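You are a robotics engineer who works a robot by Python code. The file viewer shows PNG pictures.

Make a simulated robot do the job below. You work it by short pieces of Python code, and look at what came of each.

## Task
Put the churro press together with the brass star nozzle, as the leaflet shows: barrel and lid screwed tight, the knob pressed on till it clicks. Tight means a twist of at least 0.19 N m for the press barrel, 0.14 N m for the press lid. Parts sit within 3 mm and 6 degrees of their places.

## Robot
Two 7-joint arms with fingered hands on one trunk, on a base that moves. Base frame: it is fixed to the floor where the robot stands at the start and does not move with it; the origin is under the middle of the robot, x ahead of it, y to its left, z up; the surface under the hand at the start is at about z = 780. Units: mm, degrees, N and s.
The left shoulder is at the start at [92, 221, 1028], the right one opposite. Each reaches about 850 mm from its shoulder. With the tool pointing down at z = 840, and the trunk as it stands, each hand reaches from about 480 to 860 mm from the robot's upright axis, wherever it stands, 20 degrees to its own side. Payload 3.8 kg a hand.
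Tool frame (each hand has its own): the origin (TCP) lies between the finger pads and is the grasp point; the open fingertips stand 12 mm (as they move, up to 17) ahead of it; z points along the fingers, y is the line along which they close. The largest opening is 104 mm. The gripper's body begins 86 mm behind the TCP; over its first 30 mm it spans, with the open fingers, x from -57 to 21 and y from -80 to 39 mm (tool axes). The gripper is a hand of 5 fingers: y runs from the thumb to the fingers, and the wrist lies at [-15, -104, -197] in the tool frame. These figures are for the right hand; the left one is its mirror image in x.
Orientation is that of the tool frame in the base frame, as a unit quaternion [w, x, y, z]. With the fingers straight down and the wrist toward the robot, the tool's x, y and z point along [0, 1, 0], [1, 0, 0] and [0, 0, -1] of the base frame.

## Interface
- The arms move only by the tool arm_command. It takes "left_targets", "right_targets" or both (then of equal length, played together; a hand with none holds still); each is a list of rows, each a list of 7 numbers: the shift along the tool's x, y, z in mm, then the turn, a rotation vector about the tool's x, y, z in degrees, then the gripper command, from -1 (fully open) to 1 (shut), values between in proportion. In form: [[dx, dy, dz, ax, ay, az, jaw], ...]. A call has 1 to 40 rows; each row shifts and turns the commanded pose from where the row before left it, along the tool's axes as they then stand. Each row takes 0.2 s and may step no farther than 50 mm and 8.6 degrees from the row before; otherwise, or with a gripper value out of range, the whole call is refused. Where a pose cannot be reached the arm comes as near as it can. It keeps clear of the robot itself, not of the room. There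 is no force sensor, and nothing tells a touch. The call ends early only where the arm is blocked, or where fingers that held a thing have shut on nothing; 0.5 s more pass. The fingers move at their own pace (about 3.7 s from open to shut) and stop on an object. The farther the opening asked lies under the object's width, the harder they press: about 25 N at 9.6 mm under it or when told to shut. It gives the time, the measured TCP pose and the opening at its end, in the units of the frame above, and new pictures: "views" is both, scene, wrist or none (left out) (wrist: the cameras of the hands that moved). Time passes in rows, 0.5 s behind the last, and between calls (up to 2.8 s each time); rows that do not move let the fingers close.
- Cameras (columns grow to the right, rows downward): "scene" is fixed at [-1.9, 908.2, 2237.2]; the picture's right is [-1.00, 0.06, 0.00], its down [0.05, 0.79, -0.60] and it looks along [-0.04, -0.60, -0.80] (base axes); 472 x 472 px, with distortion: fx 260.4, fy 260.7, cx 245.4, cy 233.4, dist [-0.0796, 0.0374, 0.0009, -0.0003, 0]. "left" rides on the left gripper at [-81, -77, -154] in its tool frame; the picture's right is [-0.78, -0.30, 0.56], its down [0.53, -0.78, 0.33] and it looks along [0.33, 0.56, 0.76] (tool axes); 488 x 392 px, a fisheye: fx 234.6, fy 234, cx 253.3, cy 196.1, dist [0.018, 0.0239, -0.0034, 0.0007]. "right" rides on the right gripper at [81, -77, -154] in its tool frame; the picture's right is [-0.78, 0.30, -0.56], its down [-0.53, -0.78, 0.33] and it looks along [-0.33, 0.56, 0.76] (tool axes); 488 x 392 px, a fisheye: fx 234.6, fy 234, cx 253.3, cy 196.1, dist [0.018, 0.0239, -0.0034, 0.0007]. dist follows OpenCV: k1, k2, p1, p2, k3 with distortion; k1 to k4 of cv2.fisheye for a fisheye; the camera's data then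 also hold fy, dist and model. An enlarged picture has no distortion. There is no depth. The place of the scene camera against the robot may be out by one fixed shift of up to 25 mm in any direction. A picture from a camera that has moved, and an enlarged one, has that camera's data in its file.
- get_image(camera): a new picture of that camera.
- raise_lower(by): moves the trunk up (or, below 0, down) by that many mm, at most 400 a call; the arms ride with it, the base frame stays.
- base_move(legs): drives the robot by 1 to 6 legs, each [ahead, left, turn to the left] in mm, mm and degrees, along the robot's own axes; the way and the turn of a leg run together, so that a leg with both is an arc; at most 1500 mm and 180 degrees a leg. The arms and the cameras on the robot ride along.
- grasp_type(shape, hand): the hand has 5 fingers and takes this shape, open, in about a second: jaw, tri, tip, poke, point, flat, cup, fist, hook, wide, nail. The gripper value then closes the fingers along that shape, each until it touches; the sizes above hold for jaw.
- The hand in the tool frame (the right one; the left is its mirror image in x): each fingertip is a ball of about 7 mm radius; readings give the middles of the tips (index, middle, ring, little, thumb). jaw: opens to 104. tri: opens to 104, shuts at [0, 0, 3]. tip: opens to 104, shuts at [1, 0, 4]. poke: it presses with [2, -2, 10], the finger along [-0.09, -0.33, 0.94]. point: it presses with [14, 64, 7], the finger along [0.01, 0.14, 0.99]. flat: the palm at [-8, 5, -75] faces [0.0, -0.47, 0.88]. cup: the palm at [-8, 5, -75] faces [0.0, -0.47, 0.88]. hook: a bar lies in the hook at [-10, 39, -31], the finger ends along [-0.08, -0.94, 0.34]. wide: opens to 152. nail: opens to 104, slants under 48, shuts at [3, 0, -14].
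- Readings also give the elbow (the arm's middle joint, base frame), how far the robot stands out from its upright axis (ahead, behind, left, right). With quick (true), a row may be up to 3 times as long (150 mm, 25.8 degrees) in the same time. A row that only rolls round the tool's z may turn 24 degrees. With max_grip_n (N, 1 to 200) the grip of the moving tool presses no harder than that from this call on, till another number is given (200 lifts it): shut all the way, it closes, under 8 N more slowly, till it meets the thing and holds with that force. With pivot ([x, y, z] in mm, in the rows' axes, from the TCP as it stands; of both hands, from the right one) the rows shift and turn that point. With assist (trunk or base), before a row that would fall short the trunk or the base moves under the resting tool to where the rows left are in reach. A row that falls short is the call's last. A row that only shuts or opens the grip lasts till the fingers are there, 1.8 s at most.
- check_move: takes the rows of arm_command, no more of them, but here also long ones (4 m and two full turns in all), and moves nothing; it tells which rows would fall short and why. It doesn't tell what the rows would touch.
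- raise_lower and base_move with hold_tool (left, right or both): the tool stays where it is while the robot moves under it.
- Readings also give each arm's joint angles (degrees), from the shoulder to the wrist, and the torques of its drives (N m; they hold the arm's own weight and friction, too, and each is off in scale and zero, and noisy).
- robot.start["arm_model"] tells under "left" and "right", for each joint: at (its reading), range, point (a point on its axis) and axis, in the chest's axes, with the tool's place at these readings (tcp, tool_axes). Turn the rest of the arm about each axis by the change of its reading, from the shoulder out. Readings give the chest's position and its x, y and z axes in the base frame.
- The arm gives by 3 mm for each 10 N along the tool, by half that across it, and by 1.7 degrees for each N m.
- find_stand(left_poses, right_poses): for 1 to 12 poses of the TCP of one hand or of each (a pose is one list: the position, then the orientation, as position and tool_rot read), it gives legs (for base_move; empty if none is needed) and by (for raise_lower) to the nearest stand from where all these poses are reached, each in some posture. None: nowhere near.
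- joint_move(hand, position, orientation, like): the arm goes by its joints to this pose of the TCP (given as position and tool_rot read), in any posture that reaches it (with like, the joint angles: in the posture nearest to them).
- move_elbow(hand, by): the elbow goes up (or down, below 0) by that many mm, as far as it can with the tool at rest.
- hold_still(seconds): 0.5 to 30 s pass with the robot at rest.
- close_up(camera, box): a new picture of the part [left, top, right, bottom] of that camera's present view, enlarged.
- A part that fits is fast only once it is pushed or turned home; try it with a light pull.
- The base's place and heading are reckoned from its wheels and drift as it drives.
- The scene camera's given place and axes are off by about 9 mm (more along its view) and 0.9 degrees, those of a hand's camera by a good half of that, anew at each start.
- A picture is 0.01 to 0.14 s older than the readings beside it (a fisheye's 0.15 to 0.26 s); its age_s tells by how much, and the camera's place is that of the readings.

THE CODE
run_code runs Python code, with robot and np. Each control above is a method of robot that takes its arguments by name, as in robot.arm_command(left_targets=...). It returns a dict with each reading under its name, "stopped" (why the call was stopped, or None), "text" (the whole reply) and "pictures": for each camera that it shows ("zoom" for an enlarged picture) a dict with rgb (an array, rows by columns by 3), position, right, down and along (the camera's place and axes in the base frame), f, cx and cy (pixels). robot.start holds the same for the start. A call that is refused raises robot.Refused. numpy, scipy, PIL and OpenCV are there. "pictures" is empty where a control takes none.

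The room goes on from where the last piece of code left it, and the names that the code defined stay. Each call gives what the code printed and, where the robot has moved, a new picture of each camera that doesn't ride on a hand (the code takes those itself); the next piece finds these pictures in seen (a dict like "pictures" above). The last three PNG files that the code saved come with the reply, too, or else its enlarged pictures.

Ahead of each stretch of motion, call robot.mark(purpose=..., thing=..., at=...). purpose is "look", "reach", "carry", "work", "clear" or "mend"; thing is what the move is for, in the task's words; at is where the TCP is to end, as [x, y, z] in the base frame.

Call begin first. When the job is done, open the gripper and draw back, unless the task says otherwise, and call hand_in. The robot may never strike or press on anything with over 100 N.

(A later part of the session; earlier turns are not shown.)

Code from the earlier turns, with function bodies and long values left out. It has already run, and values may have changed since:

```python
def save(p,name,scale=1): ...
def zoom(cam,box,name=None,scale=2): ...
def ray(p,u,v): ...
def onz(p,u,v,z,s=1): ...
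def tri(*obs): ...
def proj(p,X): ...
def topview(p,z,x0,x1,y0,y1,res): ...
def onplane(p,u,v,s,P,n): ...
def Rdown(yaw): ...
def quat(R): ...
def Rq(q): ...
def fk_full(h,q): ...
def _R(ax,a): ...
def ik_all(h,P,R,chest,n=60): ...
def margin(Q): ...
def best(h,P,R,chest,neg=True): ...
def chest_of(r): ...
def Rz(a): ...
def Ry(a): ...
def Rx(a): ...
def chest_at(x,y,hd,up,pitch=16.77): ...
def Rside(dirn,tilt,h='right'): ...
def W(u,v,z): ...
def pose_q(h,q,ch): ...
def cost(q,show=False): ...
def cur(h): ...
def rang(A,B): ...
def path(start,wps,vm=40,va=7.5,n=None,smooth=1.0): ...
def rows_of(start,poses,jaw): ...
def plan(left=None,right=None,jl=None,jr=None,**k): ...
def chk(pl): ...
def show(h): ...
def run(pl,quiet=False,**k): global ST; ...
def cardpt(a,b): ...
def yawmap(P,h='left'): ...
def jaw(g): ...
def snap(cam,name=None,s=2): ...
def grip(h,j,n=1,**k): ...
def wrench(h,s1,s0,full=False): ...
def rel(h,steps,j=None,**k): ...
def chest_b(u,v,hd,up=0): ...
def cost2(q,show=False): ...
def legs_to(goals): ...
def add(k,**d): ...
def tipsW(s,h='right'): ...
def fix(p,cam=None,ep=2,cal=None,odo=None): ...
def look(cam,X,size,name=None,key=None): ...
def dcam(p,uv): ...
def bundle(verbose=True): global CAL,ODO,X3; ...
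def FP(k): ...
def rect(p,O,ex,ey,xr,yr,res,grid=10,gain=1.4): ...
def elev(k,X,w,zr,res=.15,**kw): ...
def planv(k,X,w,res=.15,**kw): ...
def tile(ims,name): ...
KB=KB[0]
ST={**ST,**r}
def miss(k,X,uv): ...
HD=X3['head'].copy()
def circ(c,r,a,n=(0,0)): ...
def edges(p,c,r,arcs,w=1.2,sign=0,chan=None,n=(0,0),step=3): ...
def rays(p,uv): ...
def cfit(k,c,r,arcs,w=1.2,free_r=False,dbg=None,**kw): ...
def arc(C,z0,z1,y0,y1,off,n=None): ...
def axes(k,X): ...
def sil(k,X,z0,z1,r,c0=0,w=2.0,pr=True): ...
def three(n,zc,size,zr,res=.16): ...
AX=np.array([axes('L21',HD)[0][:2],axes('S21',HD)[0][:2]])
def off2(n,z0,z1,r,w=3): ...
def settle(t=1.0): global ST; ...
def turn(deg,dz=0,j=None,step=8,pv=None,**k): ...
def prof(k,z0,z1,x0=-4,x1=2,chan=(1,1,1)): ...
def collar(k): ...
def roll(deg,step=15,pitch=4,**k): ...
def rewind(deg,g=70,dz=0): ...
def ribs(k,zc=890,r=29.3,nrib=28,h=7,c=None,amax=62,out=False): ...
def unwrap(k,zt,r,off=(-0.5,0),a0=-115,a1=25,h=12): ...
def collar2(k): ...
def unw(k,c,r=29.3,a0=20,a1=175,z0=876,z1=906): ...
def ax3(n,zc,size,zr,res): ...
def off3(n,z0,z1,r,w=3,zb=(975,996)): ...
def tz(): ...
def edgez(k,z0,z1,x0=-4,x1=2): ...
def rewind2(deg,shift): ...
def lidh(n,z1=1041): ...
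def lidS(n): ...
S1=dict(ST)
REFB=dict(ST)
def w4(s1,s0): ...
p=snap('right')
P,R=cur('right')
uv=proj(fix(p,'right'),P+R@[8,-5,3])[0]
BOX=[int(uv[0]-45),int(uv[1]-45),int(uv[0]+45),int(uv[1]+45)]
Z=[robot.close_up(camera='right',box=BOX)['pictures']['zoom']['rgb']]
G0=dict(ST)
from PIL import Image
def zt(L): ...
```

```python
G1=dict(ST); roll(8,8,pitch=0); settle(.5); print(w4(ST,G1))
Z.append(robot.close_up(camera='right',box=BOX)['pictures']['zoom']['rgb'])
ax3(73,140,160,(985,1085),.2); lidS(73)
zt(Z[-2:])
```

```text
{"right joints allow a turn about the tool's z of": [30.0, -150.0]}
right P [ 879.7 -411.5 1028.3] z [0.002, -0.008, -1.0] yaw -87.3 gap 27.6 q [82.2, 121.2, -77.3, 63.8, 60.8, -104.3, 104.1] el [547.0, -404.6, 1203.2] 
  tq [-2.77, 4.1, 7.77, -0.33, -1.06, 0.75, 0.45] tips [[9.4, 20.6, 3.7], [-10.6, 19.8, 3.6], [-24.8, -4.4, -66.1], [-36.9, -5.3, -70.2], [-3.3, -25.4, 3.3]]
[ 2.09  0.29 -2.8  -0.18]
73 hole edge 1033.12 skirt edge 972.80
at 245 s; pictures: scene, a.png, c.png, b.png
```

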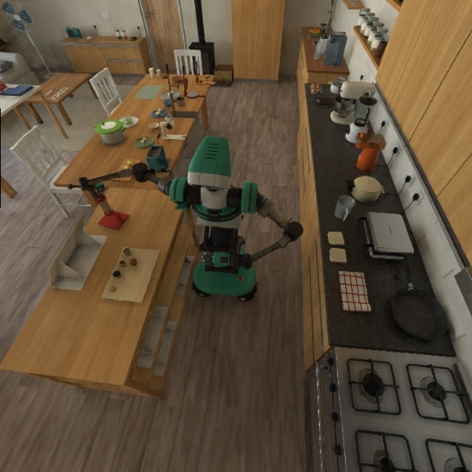

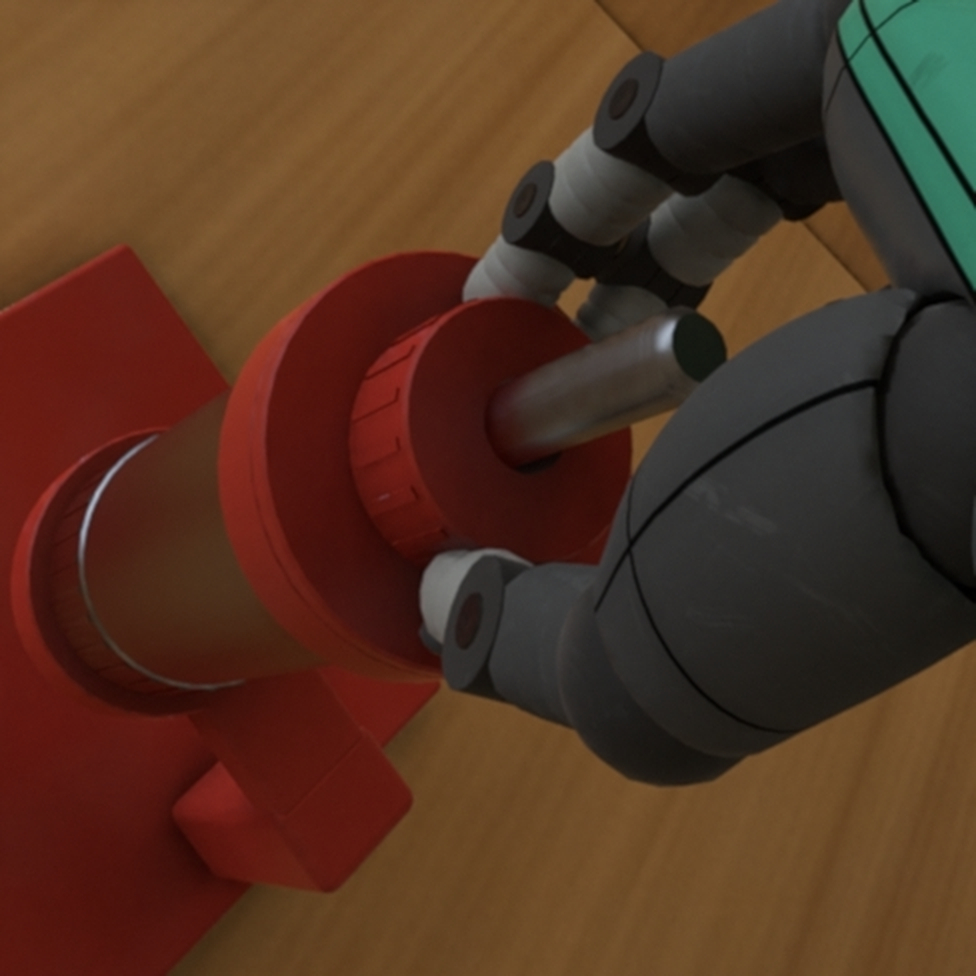

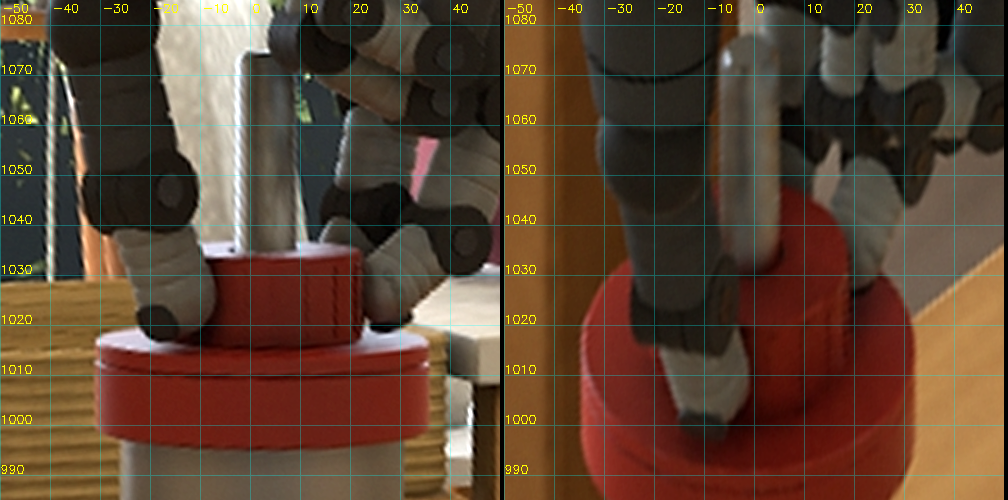

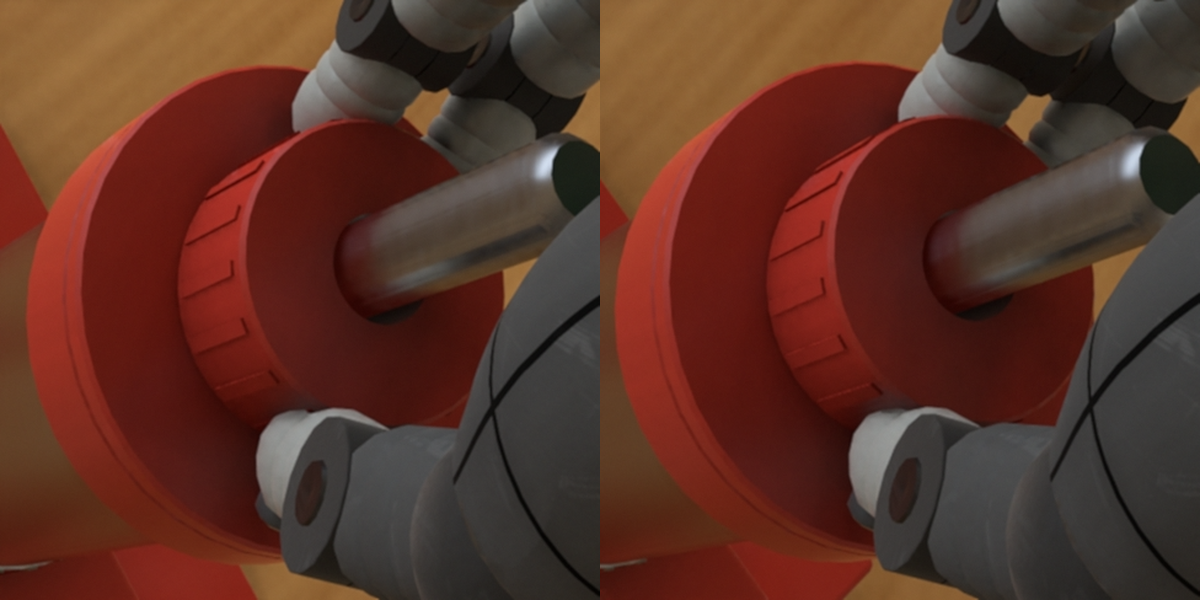

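```python
S1=dict(ST)
robot.mark(purpose='clear',thing='press lid',at=[882,-410,1110])
grip('right',jaw(72),quiet=True); settle(.5); print('twist at the end',w4(S1,ST),wrench('right',S1,ST,full=True).round(2))
ax3(74,140,160,(985,1085),.2); lidS(74)
print(KB)
K3=np.array([KB[0],KB[1],815.])
look('left',K3,120,None,'LK'); look('scene',K3,160,None,'SK')
tile([elev('LK',K3,50,(770,860),.2),elev('SK',K3,50,(770,860),.2)],'b.png')
look('scene',np.array([700,-20,810.]),420,'a.png','SKw')
```

```text
{"right joints allow a turn about the tool's z of": [30.0, -150.0]}
right P [ 881.1 -410.5 1028. ] z [0.004, -0.004, -1.0] yaw -87.9 gap 70.3 q [82.1, 120.7, -77.1, 63.0, 60.8, -104.5, 104.4] el [547.6, -404.4, 1201.0] 
  tq [-2.95, 4.44, 6.8, 0.3, -0.64, -0.22, -0.14] tips [[8.7, 43.3, 3.8], [-9.0, 43.4, 4.0], [-25.4, -7.0, -54.8], [-37.1, -7.5, -62.0], [0.5, -43.1, 3.0]]
twist at the end [ 5.82  0.43  0.8  -0.48] [ 7.    0.16  1.26  0.12  0.24 -0.59]
74 hole edge 1033.64 skirt edge 972.82
[647.22  -2.52 824.38]
at 248 s; pictures: scene, c.png, b.png, a.png
```

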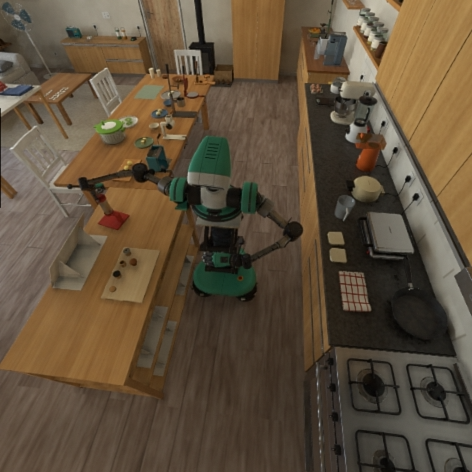

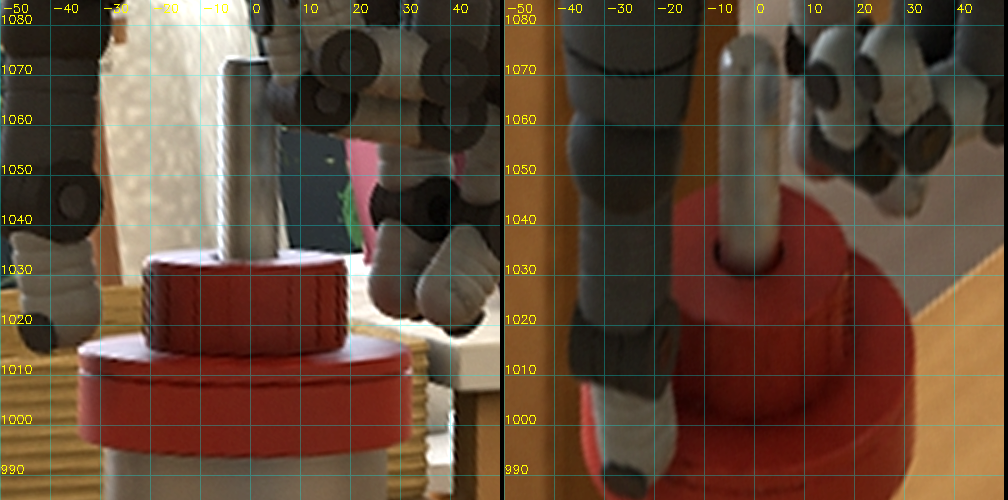

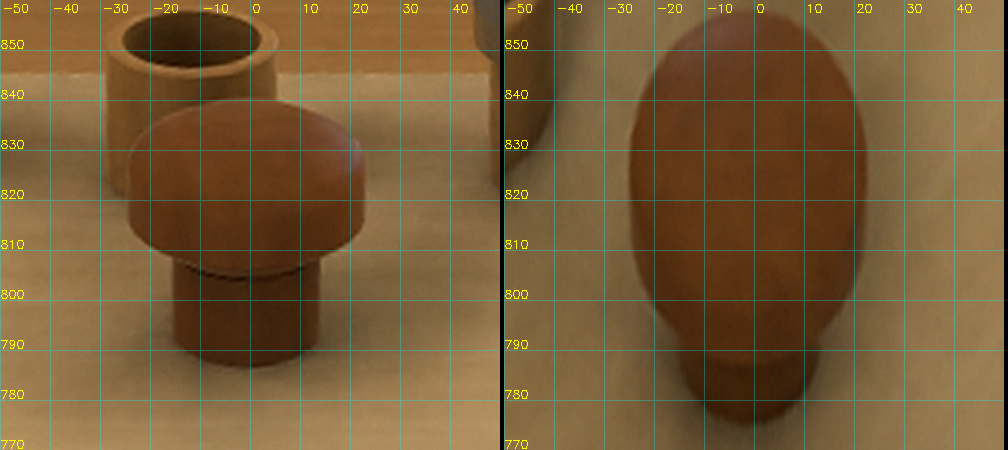

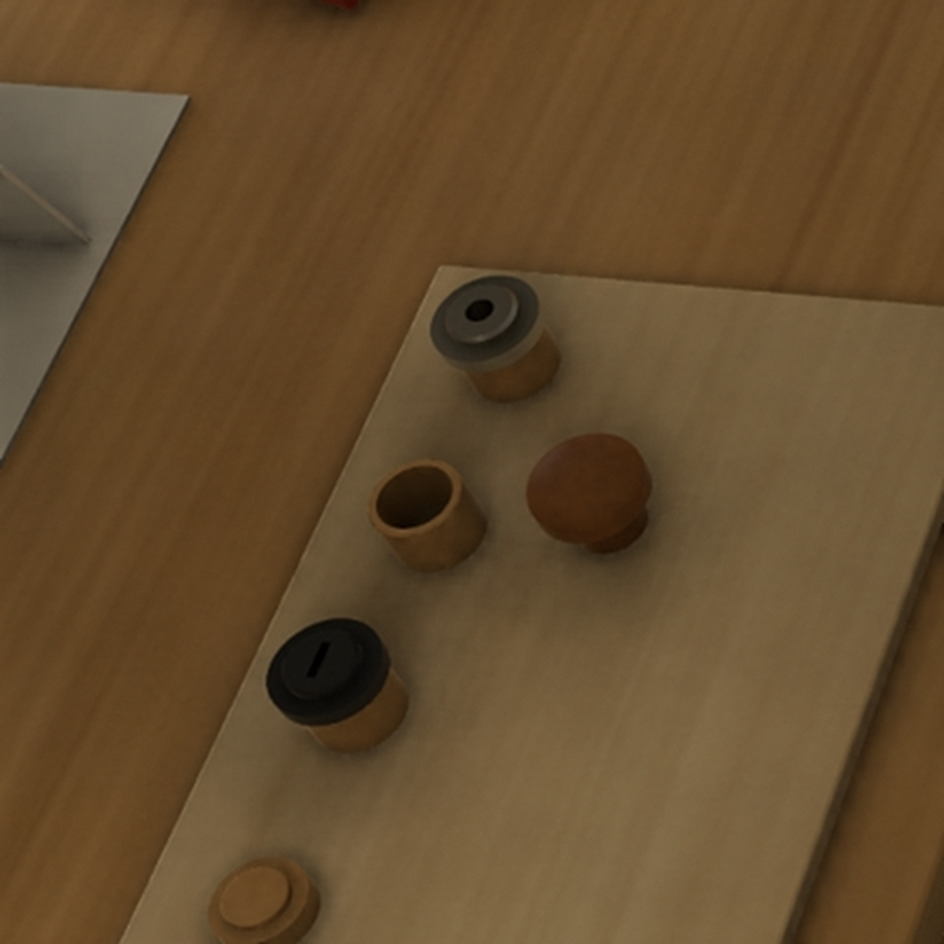

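```python
P0,R0=cur('right')
KN=np.array([648.0,-2.8,824.])
pl=plan(right=[(P0+[0,0,70],Rdown(-86),20),(np.array([860,-375,1115.]),Rdown(-40)),(np.array([790,-255,1085.]),Rdown(20)),(np.array([670,-45,940.]),Rdown(47)),(KN+[0,0,45],Rdown(47),20)],jr=jaw(76))
r=chk(pl)
if 'every row' in r['text']:
    robot.mark(purpose='reach',thing='knob',at=[float(x) for x in KN])
    run(pl); settle(.5)
    look('right',KN,130,'a.png','RK1'); look('left',KN+[0,0,20],140,None,'LK1'); look('scene',KN+[0,0,20],170,None,'SK1')
    tile([elev('LK1',KN,60,(780,900),.24),elev('SK1',KN,60,(780,900),.24)],'c.png')
    tile([planv('RK1',[648,-2.8,826],40,.16),planv('RK1',[648,-2.8,814],40,.16),planv('RK1',[648,-2.8,792],40,.16)],'b.png')
```

```text
{'right_targets': 31} every row is in reach
right P [649.7  -1.6 869.3] z [-0.002, 0.001, -1.0] yaw 46.9 gap 74.1 q [108.7, 121.6, -115.9, 127.2, 47.1, -54.7, 51.1] el [543.1, -408.2, 1125.5] 
  tq [2.0, -1.94, 8.09, 2.38, -0.51, 0.45, -0.08] tips [[9.1, 45.1, 3.3], [-8.6, 45.7, 4.6], [-25.4, -7.0, -54.8], [-37.1, -7.5, -62.0], [-0.3, -45.9, 3.0]]
{"right joints allow a turn about the tool's z of": [120.0, -210.0]}
right P [649.9  -1.6 869. ] z [-0.002, 0.001, -1.0] yaw 46.9 gap 74.1 q [108.7, 121.6, -116.0, 127.1, 47.0, -54.6, 51.2] el [543.1, -408.2, 1125.5] 
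  tq [1.67, -2.41, 8.05, 2.41, -0.4, 0.46, -0.11] tips [[9.1, 45.1, 3.3], [-8.6, 45.7, 4.6], [-25.4, -7.0, -54.8], [-37.1, -7.5, -62.0], [-0.3, -45.9, 3.0]]
at 255 s; pictures: scene, a.png, c.png, b.png
```

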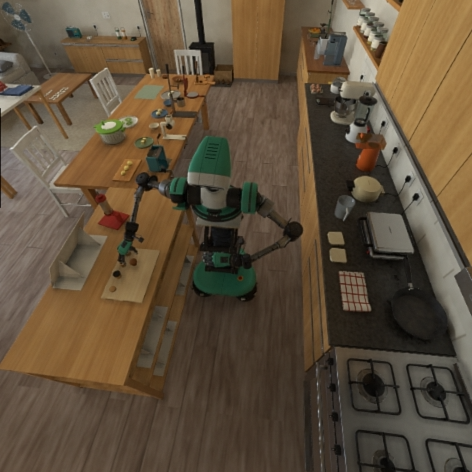

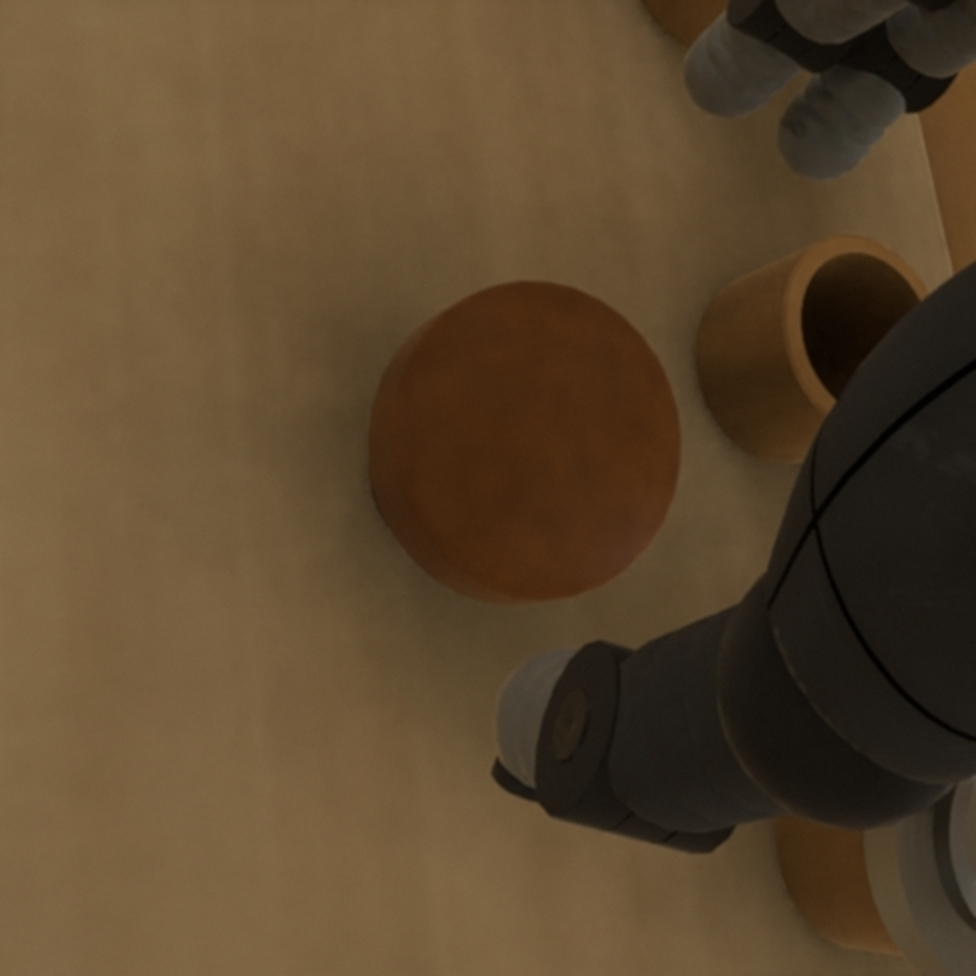

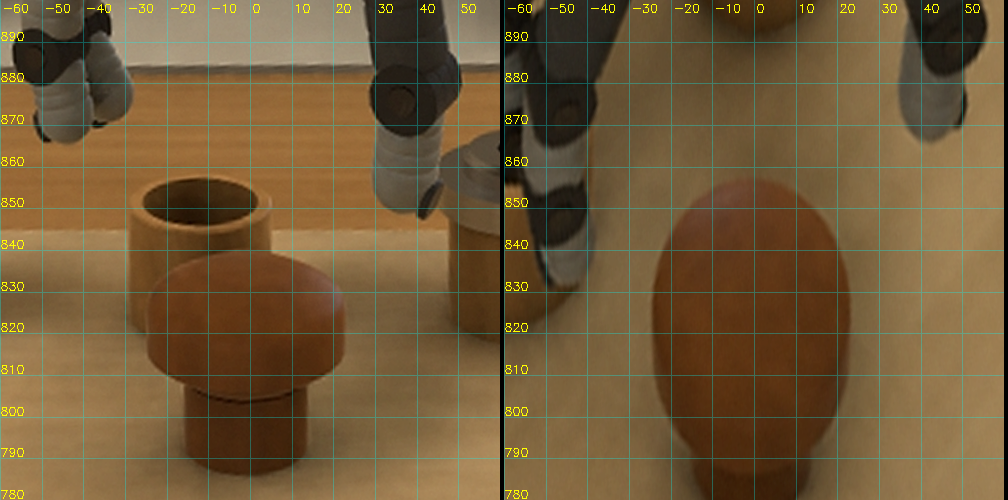

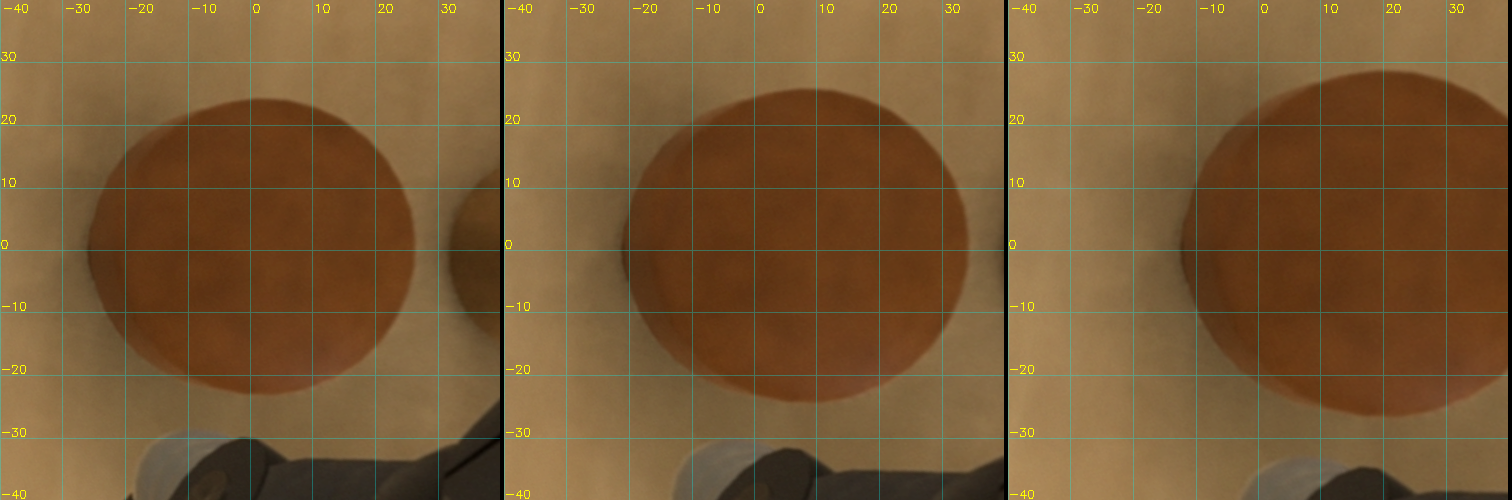

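```python
pl=plan(right=[(np.array([648.9,-2.0,823.8]),Rdown(47),16)],jr=jaw(68))
run(pl,quiet=True); REF=dict(ST)
grip('right',1,max_grip_n=12,quiet=True); settle(.5); print(wrench('right',ST,REF))
look('right',KN,130,'a.png','RK2'); look('left',KN,120,None,'LK2'); look('scene',KN,150,None,'SK2')
tile([elev('LK2',KN,50,(780,880),.2),elev('SK2',KN,50,(780,880),.2)],'c.png')
```

```text
{"right joints allow a turn about the tool's z of": [120.0, -30.0]}
{"right joints allow a turn about the tool's z of": [120.0, -30.0]}
right P [649.8  -3.8 823.6] z [0.001, 0.002, -1.0] yaw 46.9 gap 38.9 q [109.2, 119.7, -124.5, 124.0, 39.5, -48.8, 56.6] el [547.7, -401.6, 1120.8] 
  tq [1.51, -2.34, 7.88, 2.66, -0.33, 0.34, -0.11] tips [[8.7, 26.0, 3.1], [-9.3, 25.3, 4.0], [-24.7, -5.6, -64.6], [-36.1, -6.8, -69.2], [0.8, -30.0, 3.4]]
[-0.17 -0.14 -0.31]
at 258 s; pictures: scene, a.png, c.png
```

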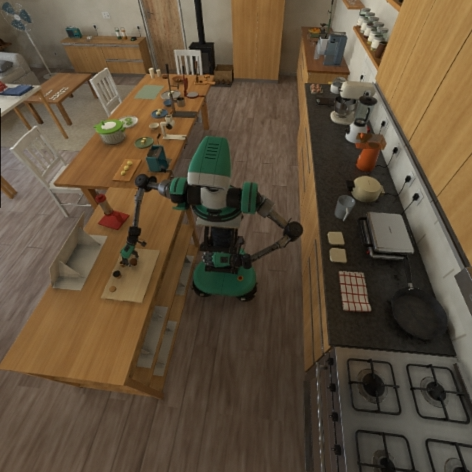

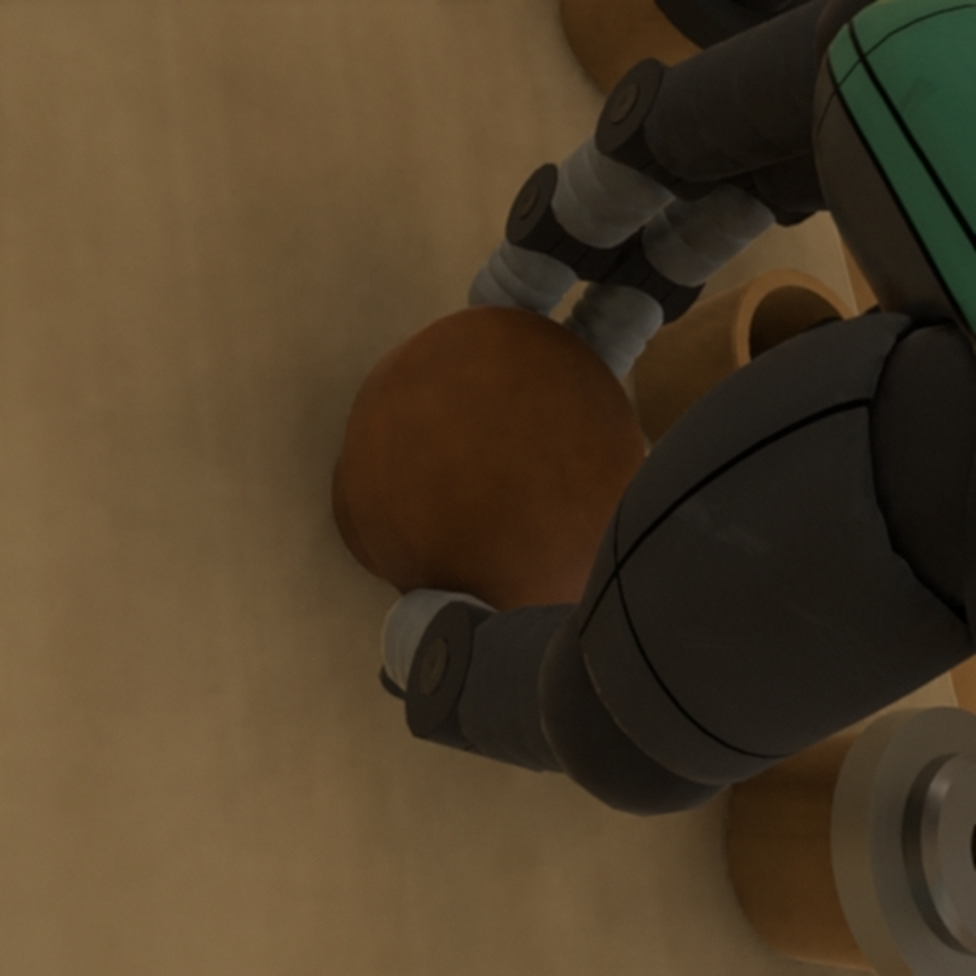

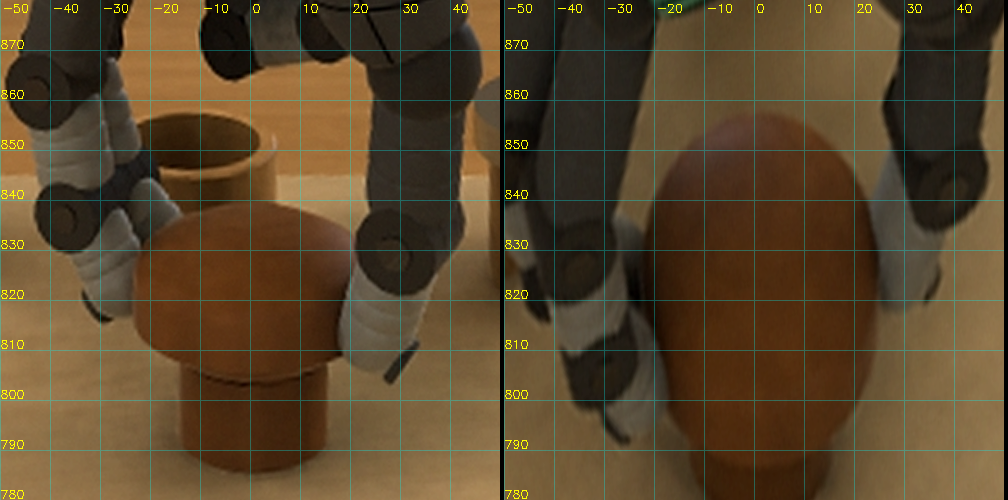

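```python
P0,R0=cur('right')
T=np.array([883.6,-412.0,1115.])
pl=plan(right=[(P0+[0,0,20],Rdown(47),10),(P0+[0,-5,110],Rdown(47)),(np.array([790,-255,1110.]),Rdown(42)),(T+[-10,18,22],Rdown(47)),(T,Rdown(47),10)])
r=chk(pl)
if 'every row' in r['text']:
    robot.mark(purpose='carry',thing='knob',at=[883.6,-412,1100])
    run(pl,quiet=True); settle(.5); REF=dict(ST)
    ax3(75,195,140,(1030,1130),.2)
```

```text
{'right_targets': 22} every row is in reach
{"right joints allow a turn about the tool's z of": [150.0, -10.0]}
right P [ 881.8 -411.3 1117.5] z [0.001, -0.003, -1.0] yaw 46.9 gap 39.4 q [96.5, 125.7, -52.3, 45.7, 91.6, -91.9, -47.2] el [526.4, -431.4, 1184.3] 
  tq [-6.14, 0.54, 5.81, 4.14, 0.62, 0.5, -0.1] tips [[9.0, 25.4, 3.6], [-9.3, 25.3, 4.0], [-24.7, -3.6, -65.9], [-36.7, -5.3, -70.4], [0.8, -30.0, 3.4]]
at 264 s; pictures: scene, a.png, c.png
```

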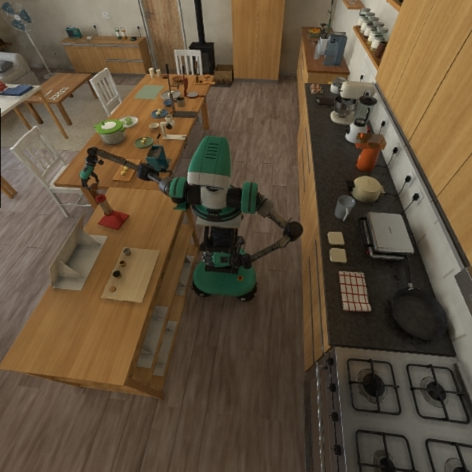

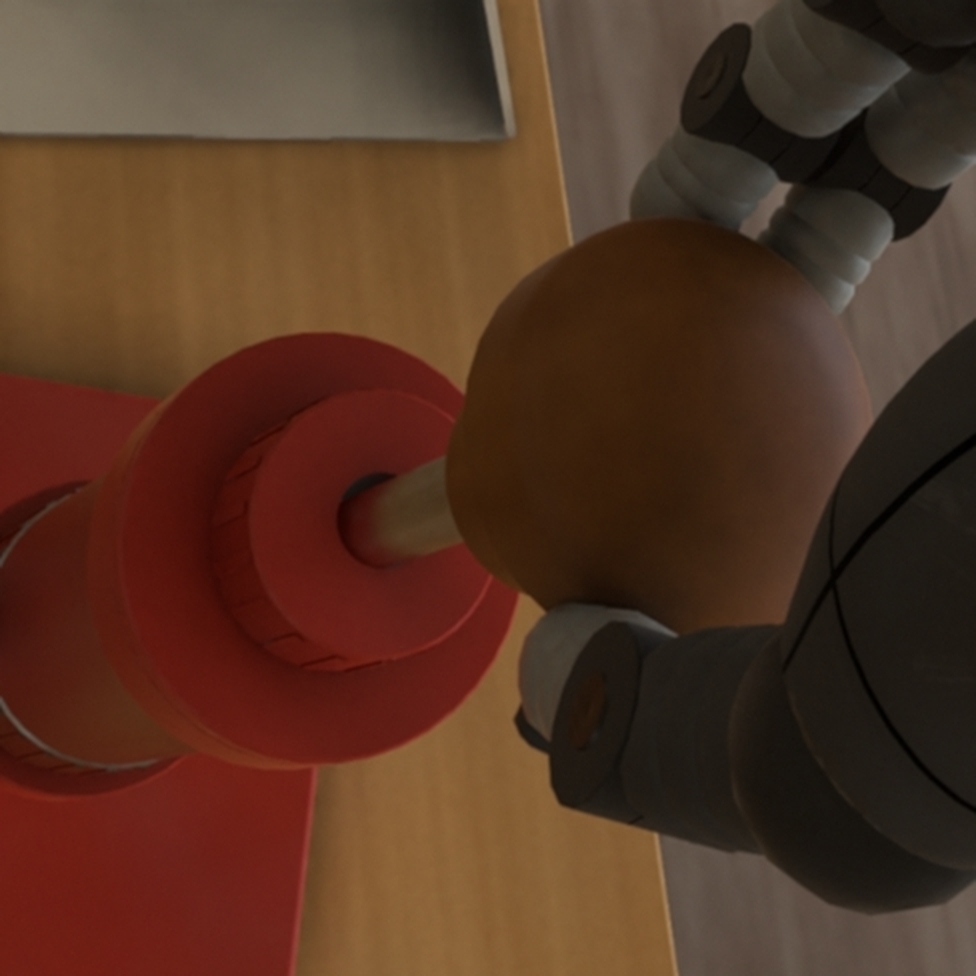

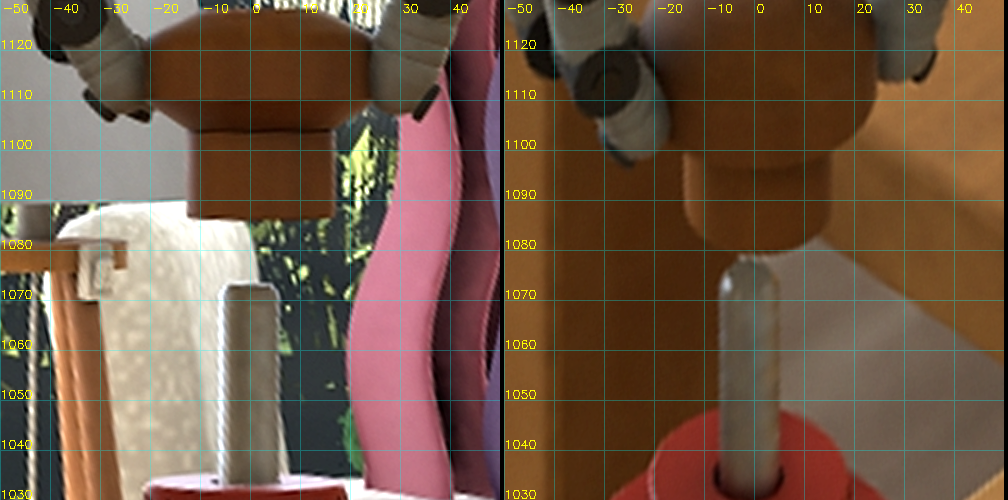

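```python
def knobmeas(n,zb,pr=True):
    look('left',HD+[0,0,190],100,None,'L%d'%n); look('scene',HD+[0,0,190],110,None,'S%d'%n); look('right',HD+[0,0,185],90,'a.png','R%d'%n)
    tile([elev('L%d'%n,HD,25,(1045,1115),.1),elev('S%d'%n,HD,25,(1045,1115),.1)],'c.png')
knobmeas(76,0)
a=sil('L76',HD,1088,1100,15,2.2,1.5); b=sil('L76',HD,1050,1070,6,-.2,1.2)
c=sil('S76',HD,1089,1098,15,.6,1.5); d=sil('S76',HD,1050,1070,6,-1,1.2)
print(a-b,c-d,np.linalg.solve(AX,[a-b,c-d]))
tile([planv('R76',[883,-411,1035.0],30,.12),planv('R76',[883,-411,1086.5],30,.12),planv('R76',[883,-411,1120],30,.12)],'b.png')
```

```text
L76 1088 1100 centre 3.07 r 15.60
  L76 1050 1070 centre 0.28 r 5.70
  S76 1089 1098 centre 0.63 r 14.79
  S76 1050 1070 centre -1.00 r 6.09
2.7899999999999996 1.6300000000000003 [ 0.3  -3.41]
at 264 s; pictures: a.png, c.png, b.png
```

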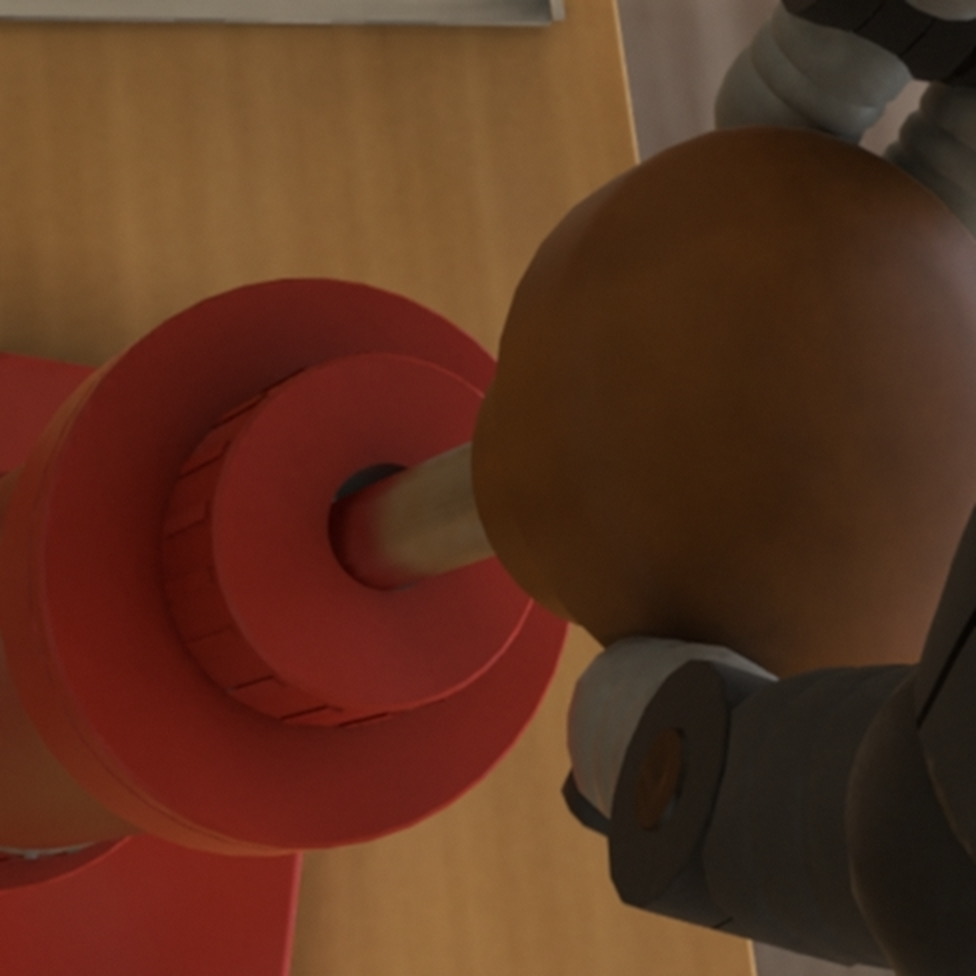

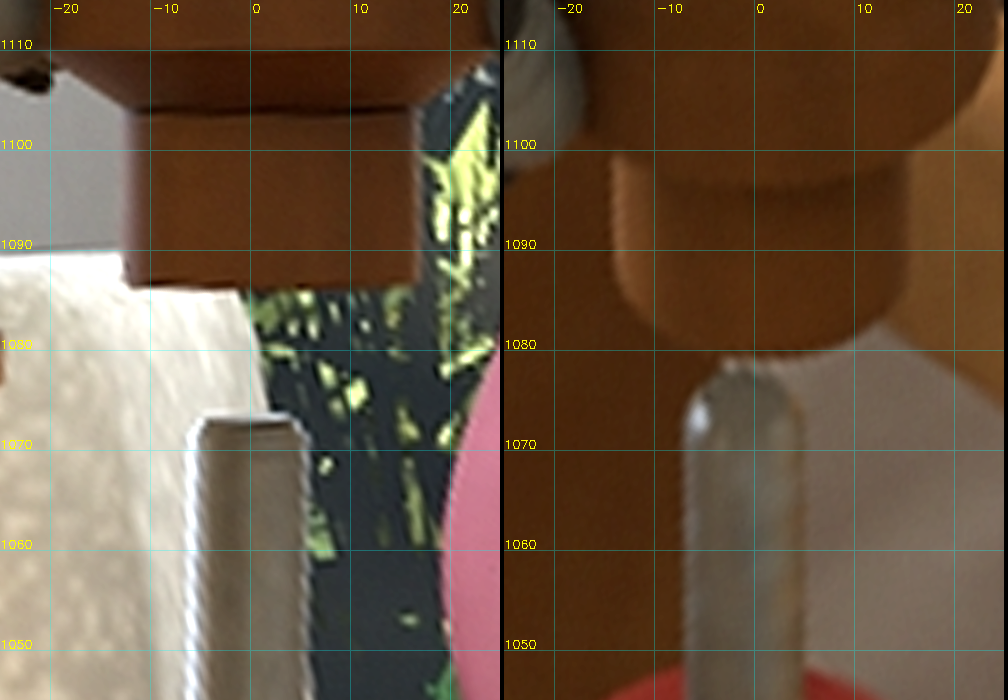

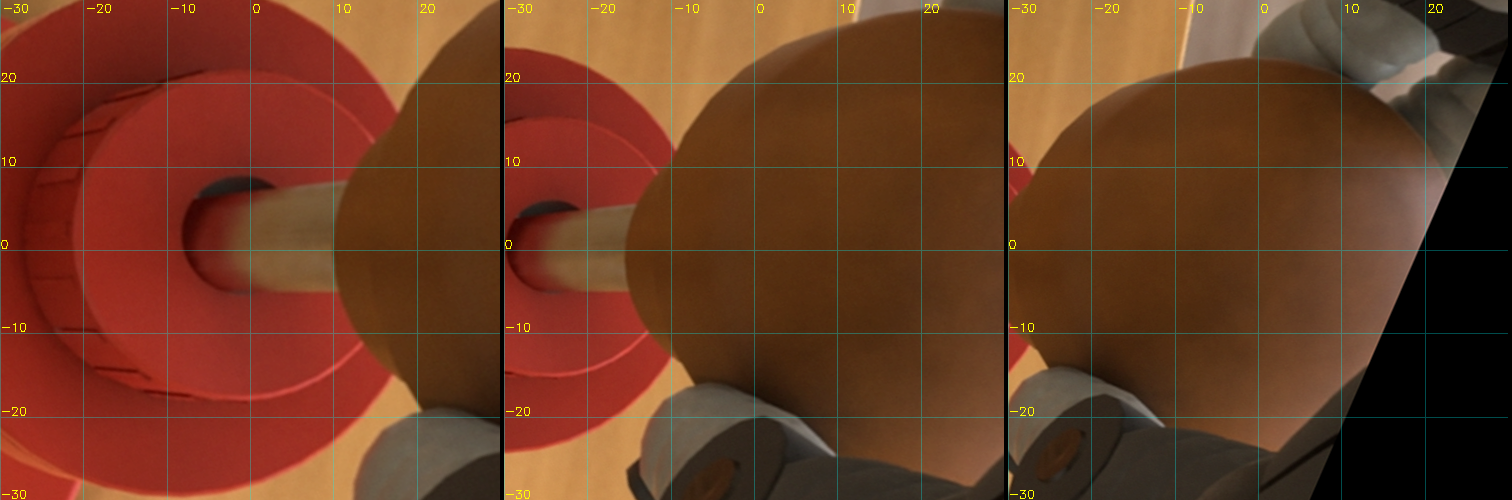

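```python
rel('right',[[0,2.0,-6],[0,.6,-4.5]],quiet=True); settle(.5); REF=dict(ST)
knobmeas(77,0)
c=sil('S77',HD,1079,1087,15,-1,1.8); d=sil('S77',HD,1045,1064,6,-1,1.2); print(c-d)
tile([planv('R77',[883,-411,1035.0],30,.12),planv('R77',[883,-411,1076],30,.12)],'b.png')
```

```text
{"right joints allow a turn about the tool's z of": [150.0, -10.0]}
right P [ 883.4 -408.7 1107.4] z [0.001, -0.003, -1.0] yaw 46.9 gap 39.1 q [98.8, 126.2, -54.6, 47.5, 91.3, -91.0, -46.6] el [523.6, -435.1, 1176.0] 
  tq [-6.46, -1.06, 6.11, 3.93, 0.6, 0.49, -0.11] tips [[9.0, 25.4, 3.6], [-9.3, 25.3, 4.0], [-24.7, -3.6, -65.9], [-36.7, -5.3, -70.4], [1.6, -30.3, 3.1]]
  S77 1079 1087 centre -2.03 r 14.83
  S77 1045 1064 centre -1.00 r 6.09
-1.0349999999999997
at 265 s; pictures: scene, a.png, c.png, b.png
```

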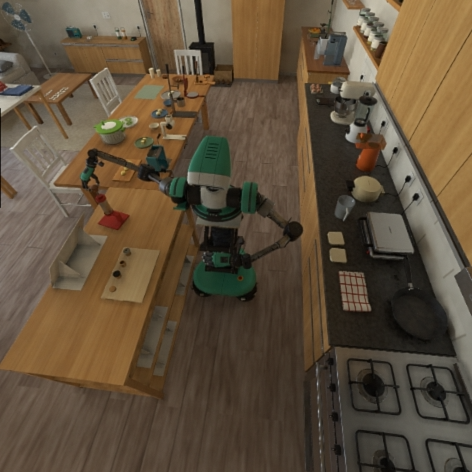

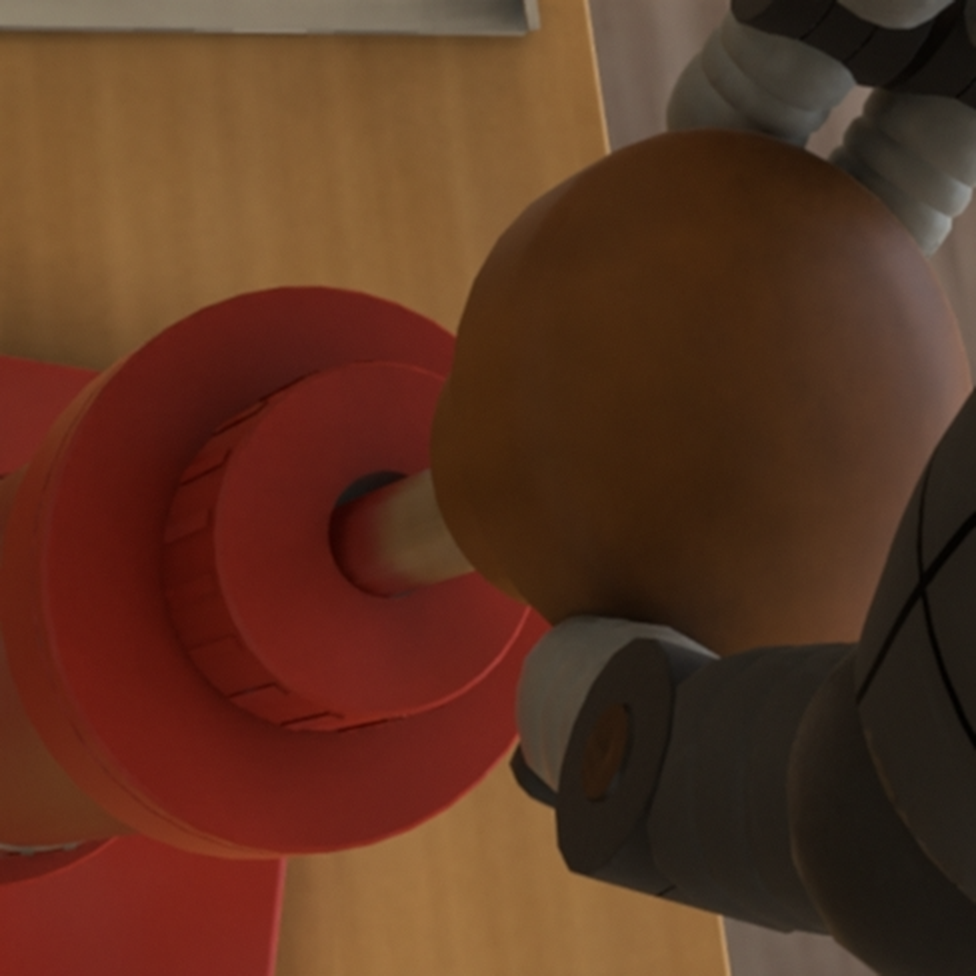

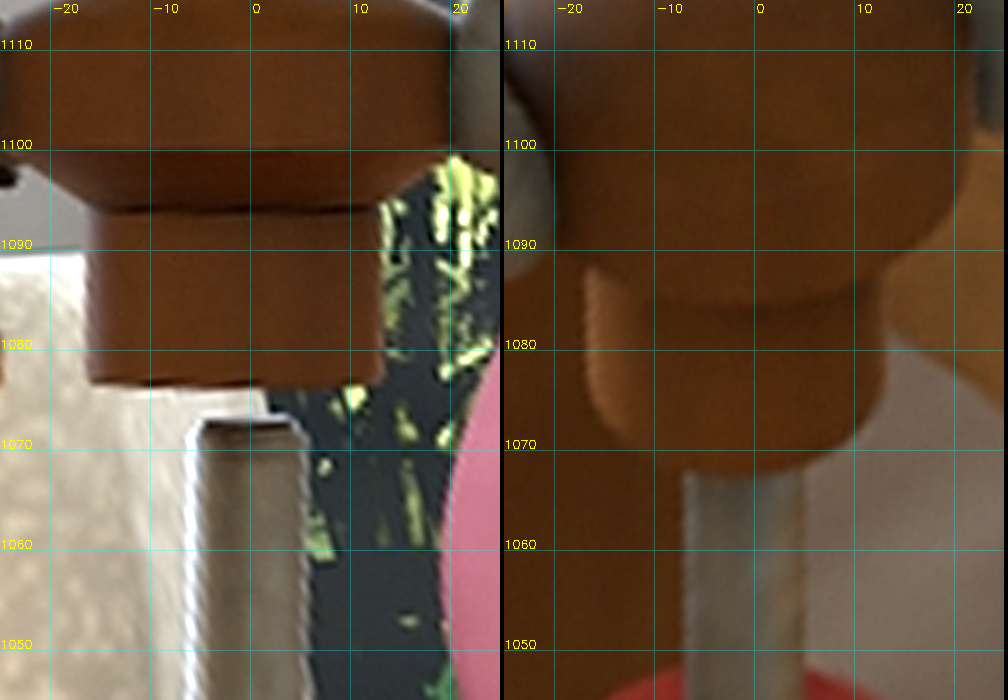

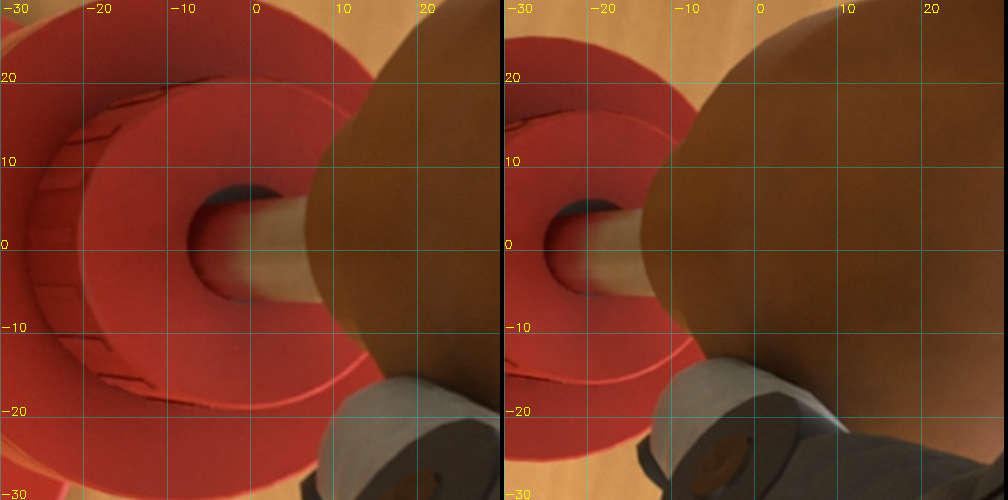

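```python
rel('right',[[-.4,-.6,-2.5],[0,0,-3.5]],quiet=True)
for i in range(7):
    w=wrench('right',ST,REF); print(ST['right_position'],w)
    if w[2]<-3: break
    rel('right',[[0,0,-3]],quiet=True)
settle(.5); print(wrench('right',ST,REF))
ax3(78,185,140,(1025,1125),.2)
```

```text
{"right joints allow a turn about the tool's z of": [150.0, -10.0]}
[883.6, -408.8, 1099.6] [-0.17 -0.12  0.72]
{"right joints allow a turn about the tool's z of": [160.0, -10.0]}
[882.0, -409.5, 1096.9] [ 0.15  0.24 -0.33]
{"right joints allow a turn about the tool's z of": [160.0, -10.0]}
[883.6, -406.7, 1094.9] [ 0.26  0.14 -0.14]
{"right joints allow a turn about the tool's z of": [160.0, -10.0]}
[884.2, -410.0, 1091.4] [ 0.3   0.34 -0.29]
{"right joints allow a turn about the tool's z of": [160.0, -10.0]}
[883.2, -409.1, 1088.8] [ 0.25  0.33 -0.36]
{"right joints allow a turn about the tool's z of": [160.0, -10.0]}
[882.4, -409.4, 1086.4] [ 0.35  1.16 -4.83]
right P [ 882.5 -409.5 1086. ] z [0.004, -0.001, -1.0] yaw 46.9 gap 38.9 q [103.2, 127.6, -59.0, 50.1, 90.8, -89.3, -46.7] el [518.8, -439.8, 1162.3] 
  tq [-6.09, -2.16, 4.99, 3.65, 0.44, 0.25, -0.11] tips [[9.5, 25.5, 4.5], [-9.3, 25.3, 4.0], [-24.7, -3.6, -65.9], [-36.7, -5.3, -70.4], [0.1, -30.6, 3.4]]
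[ 0.31  1.27 -4.43]
at 269 s; pictures: scene, a.png, c.png
```

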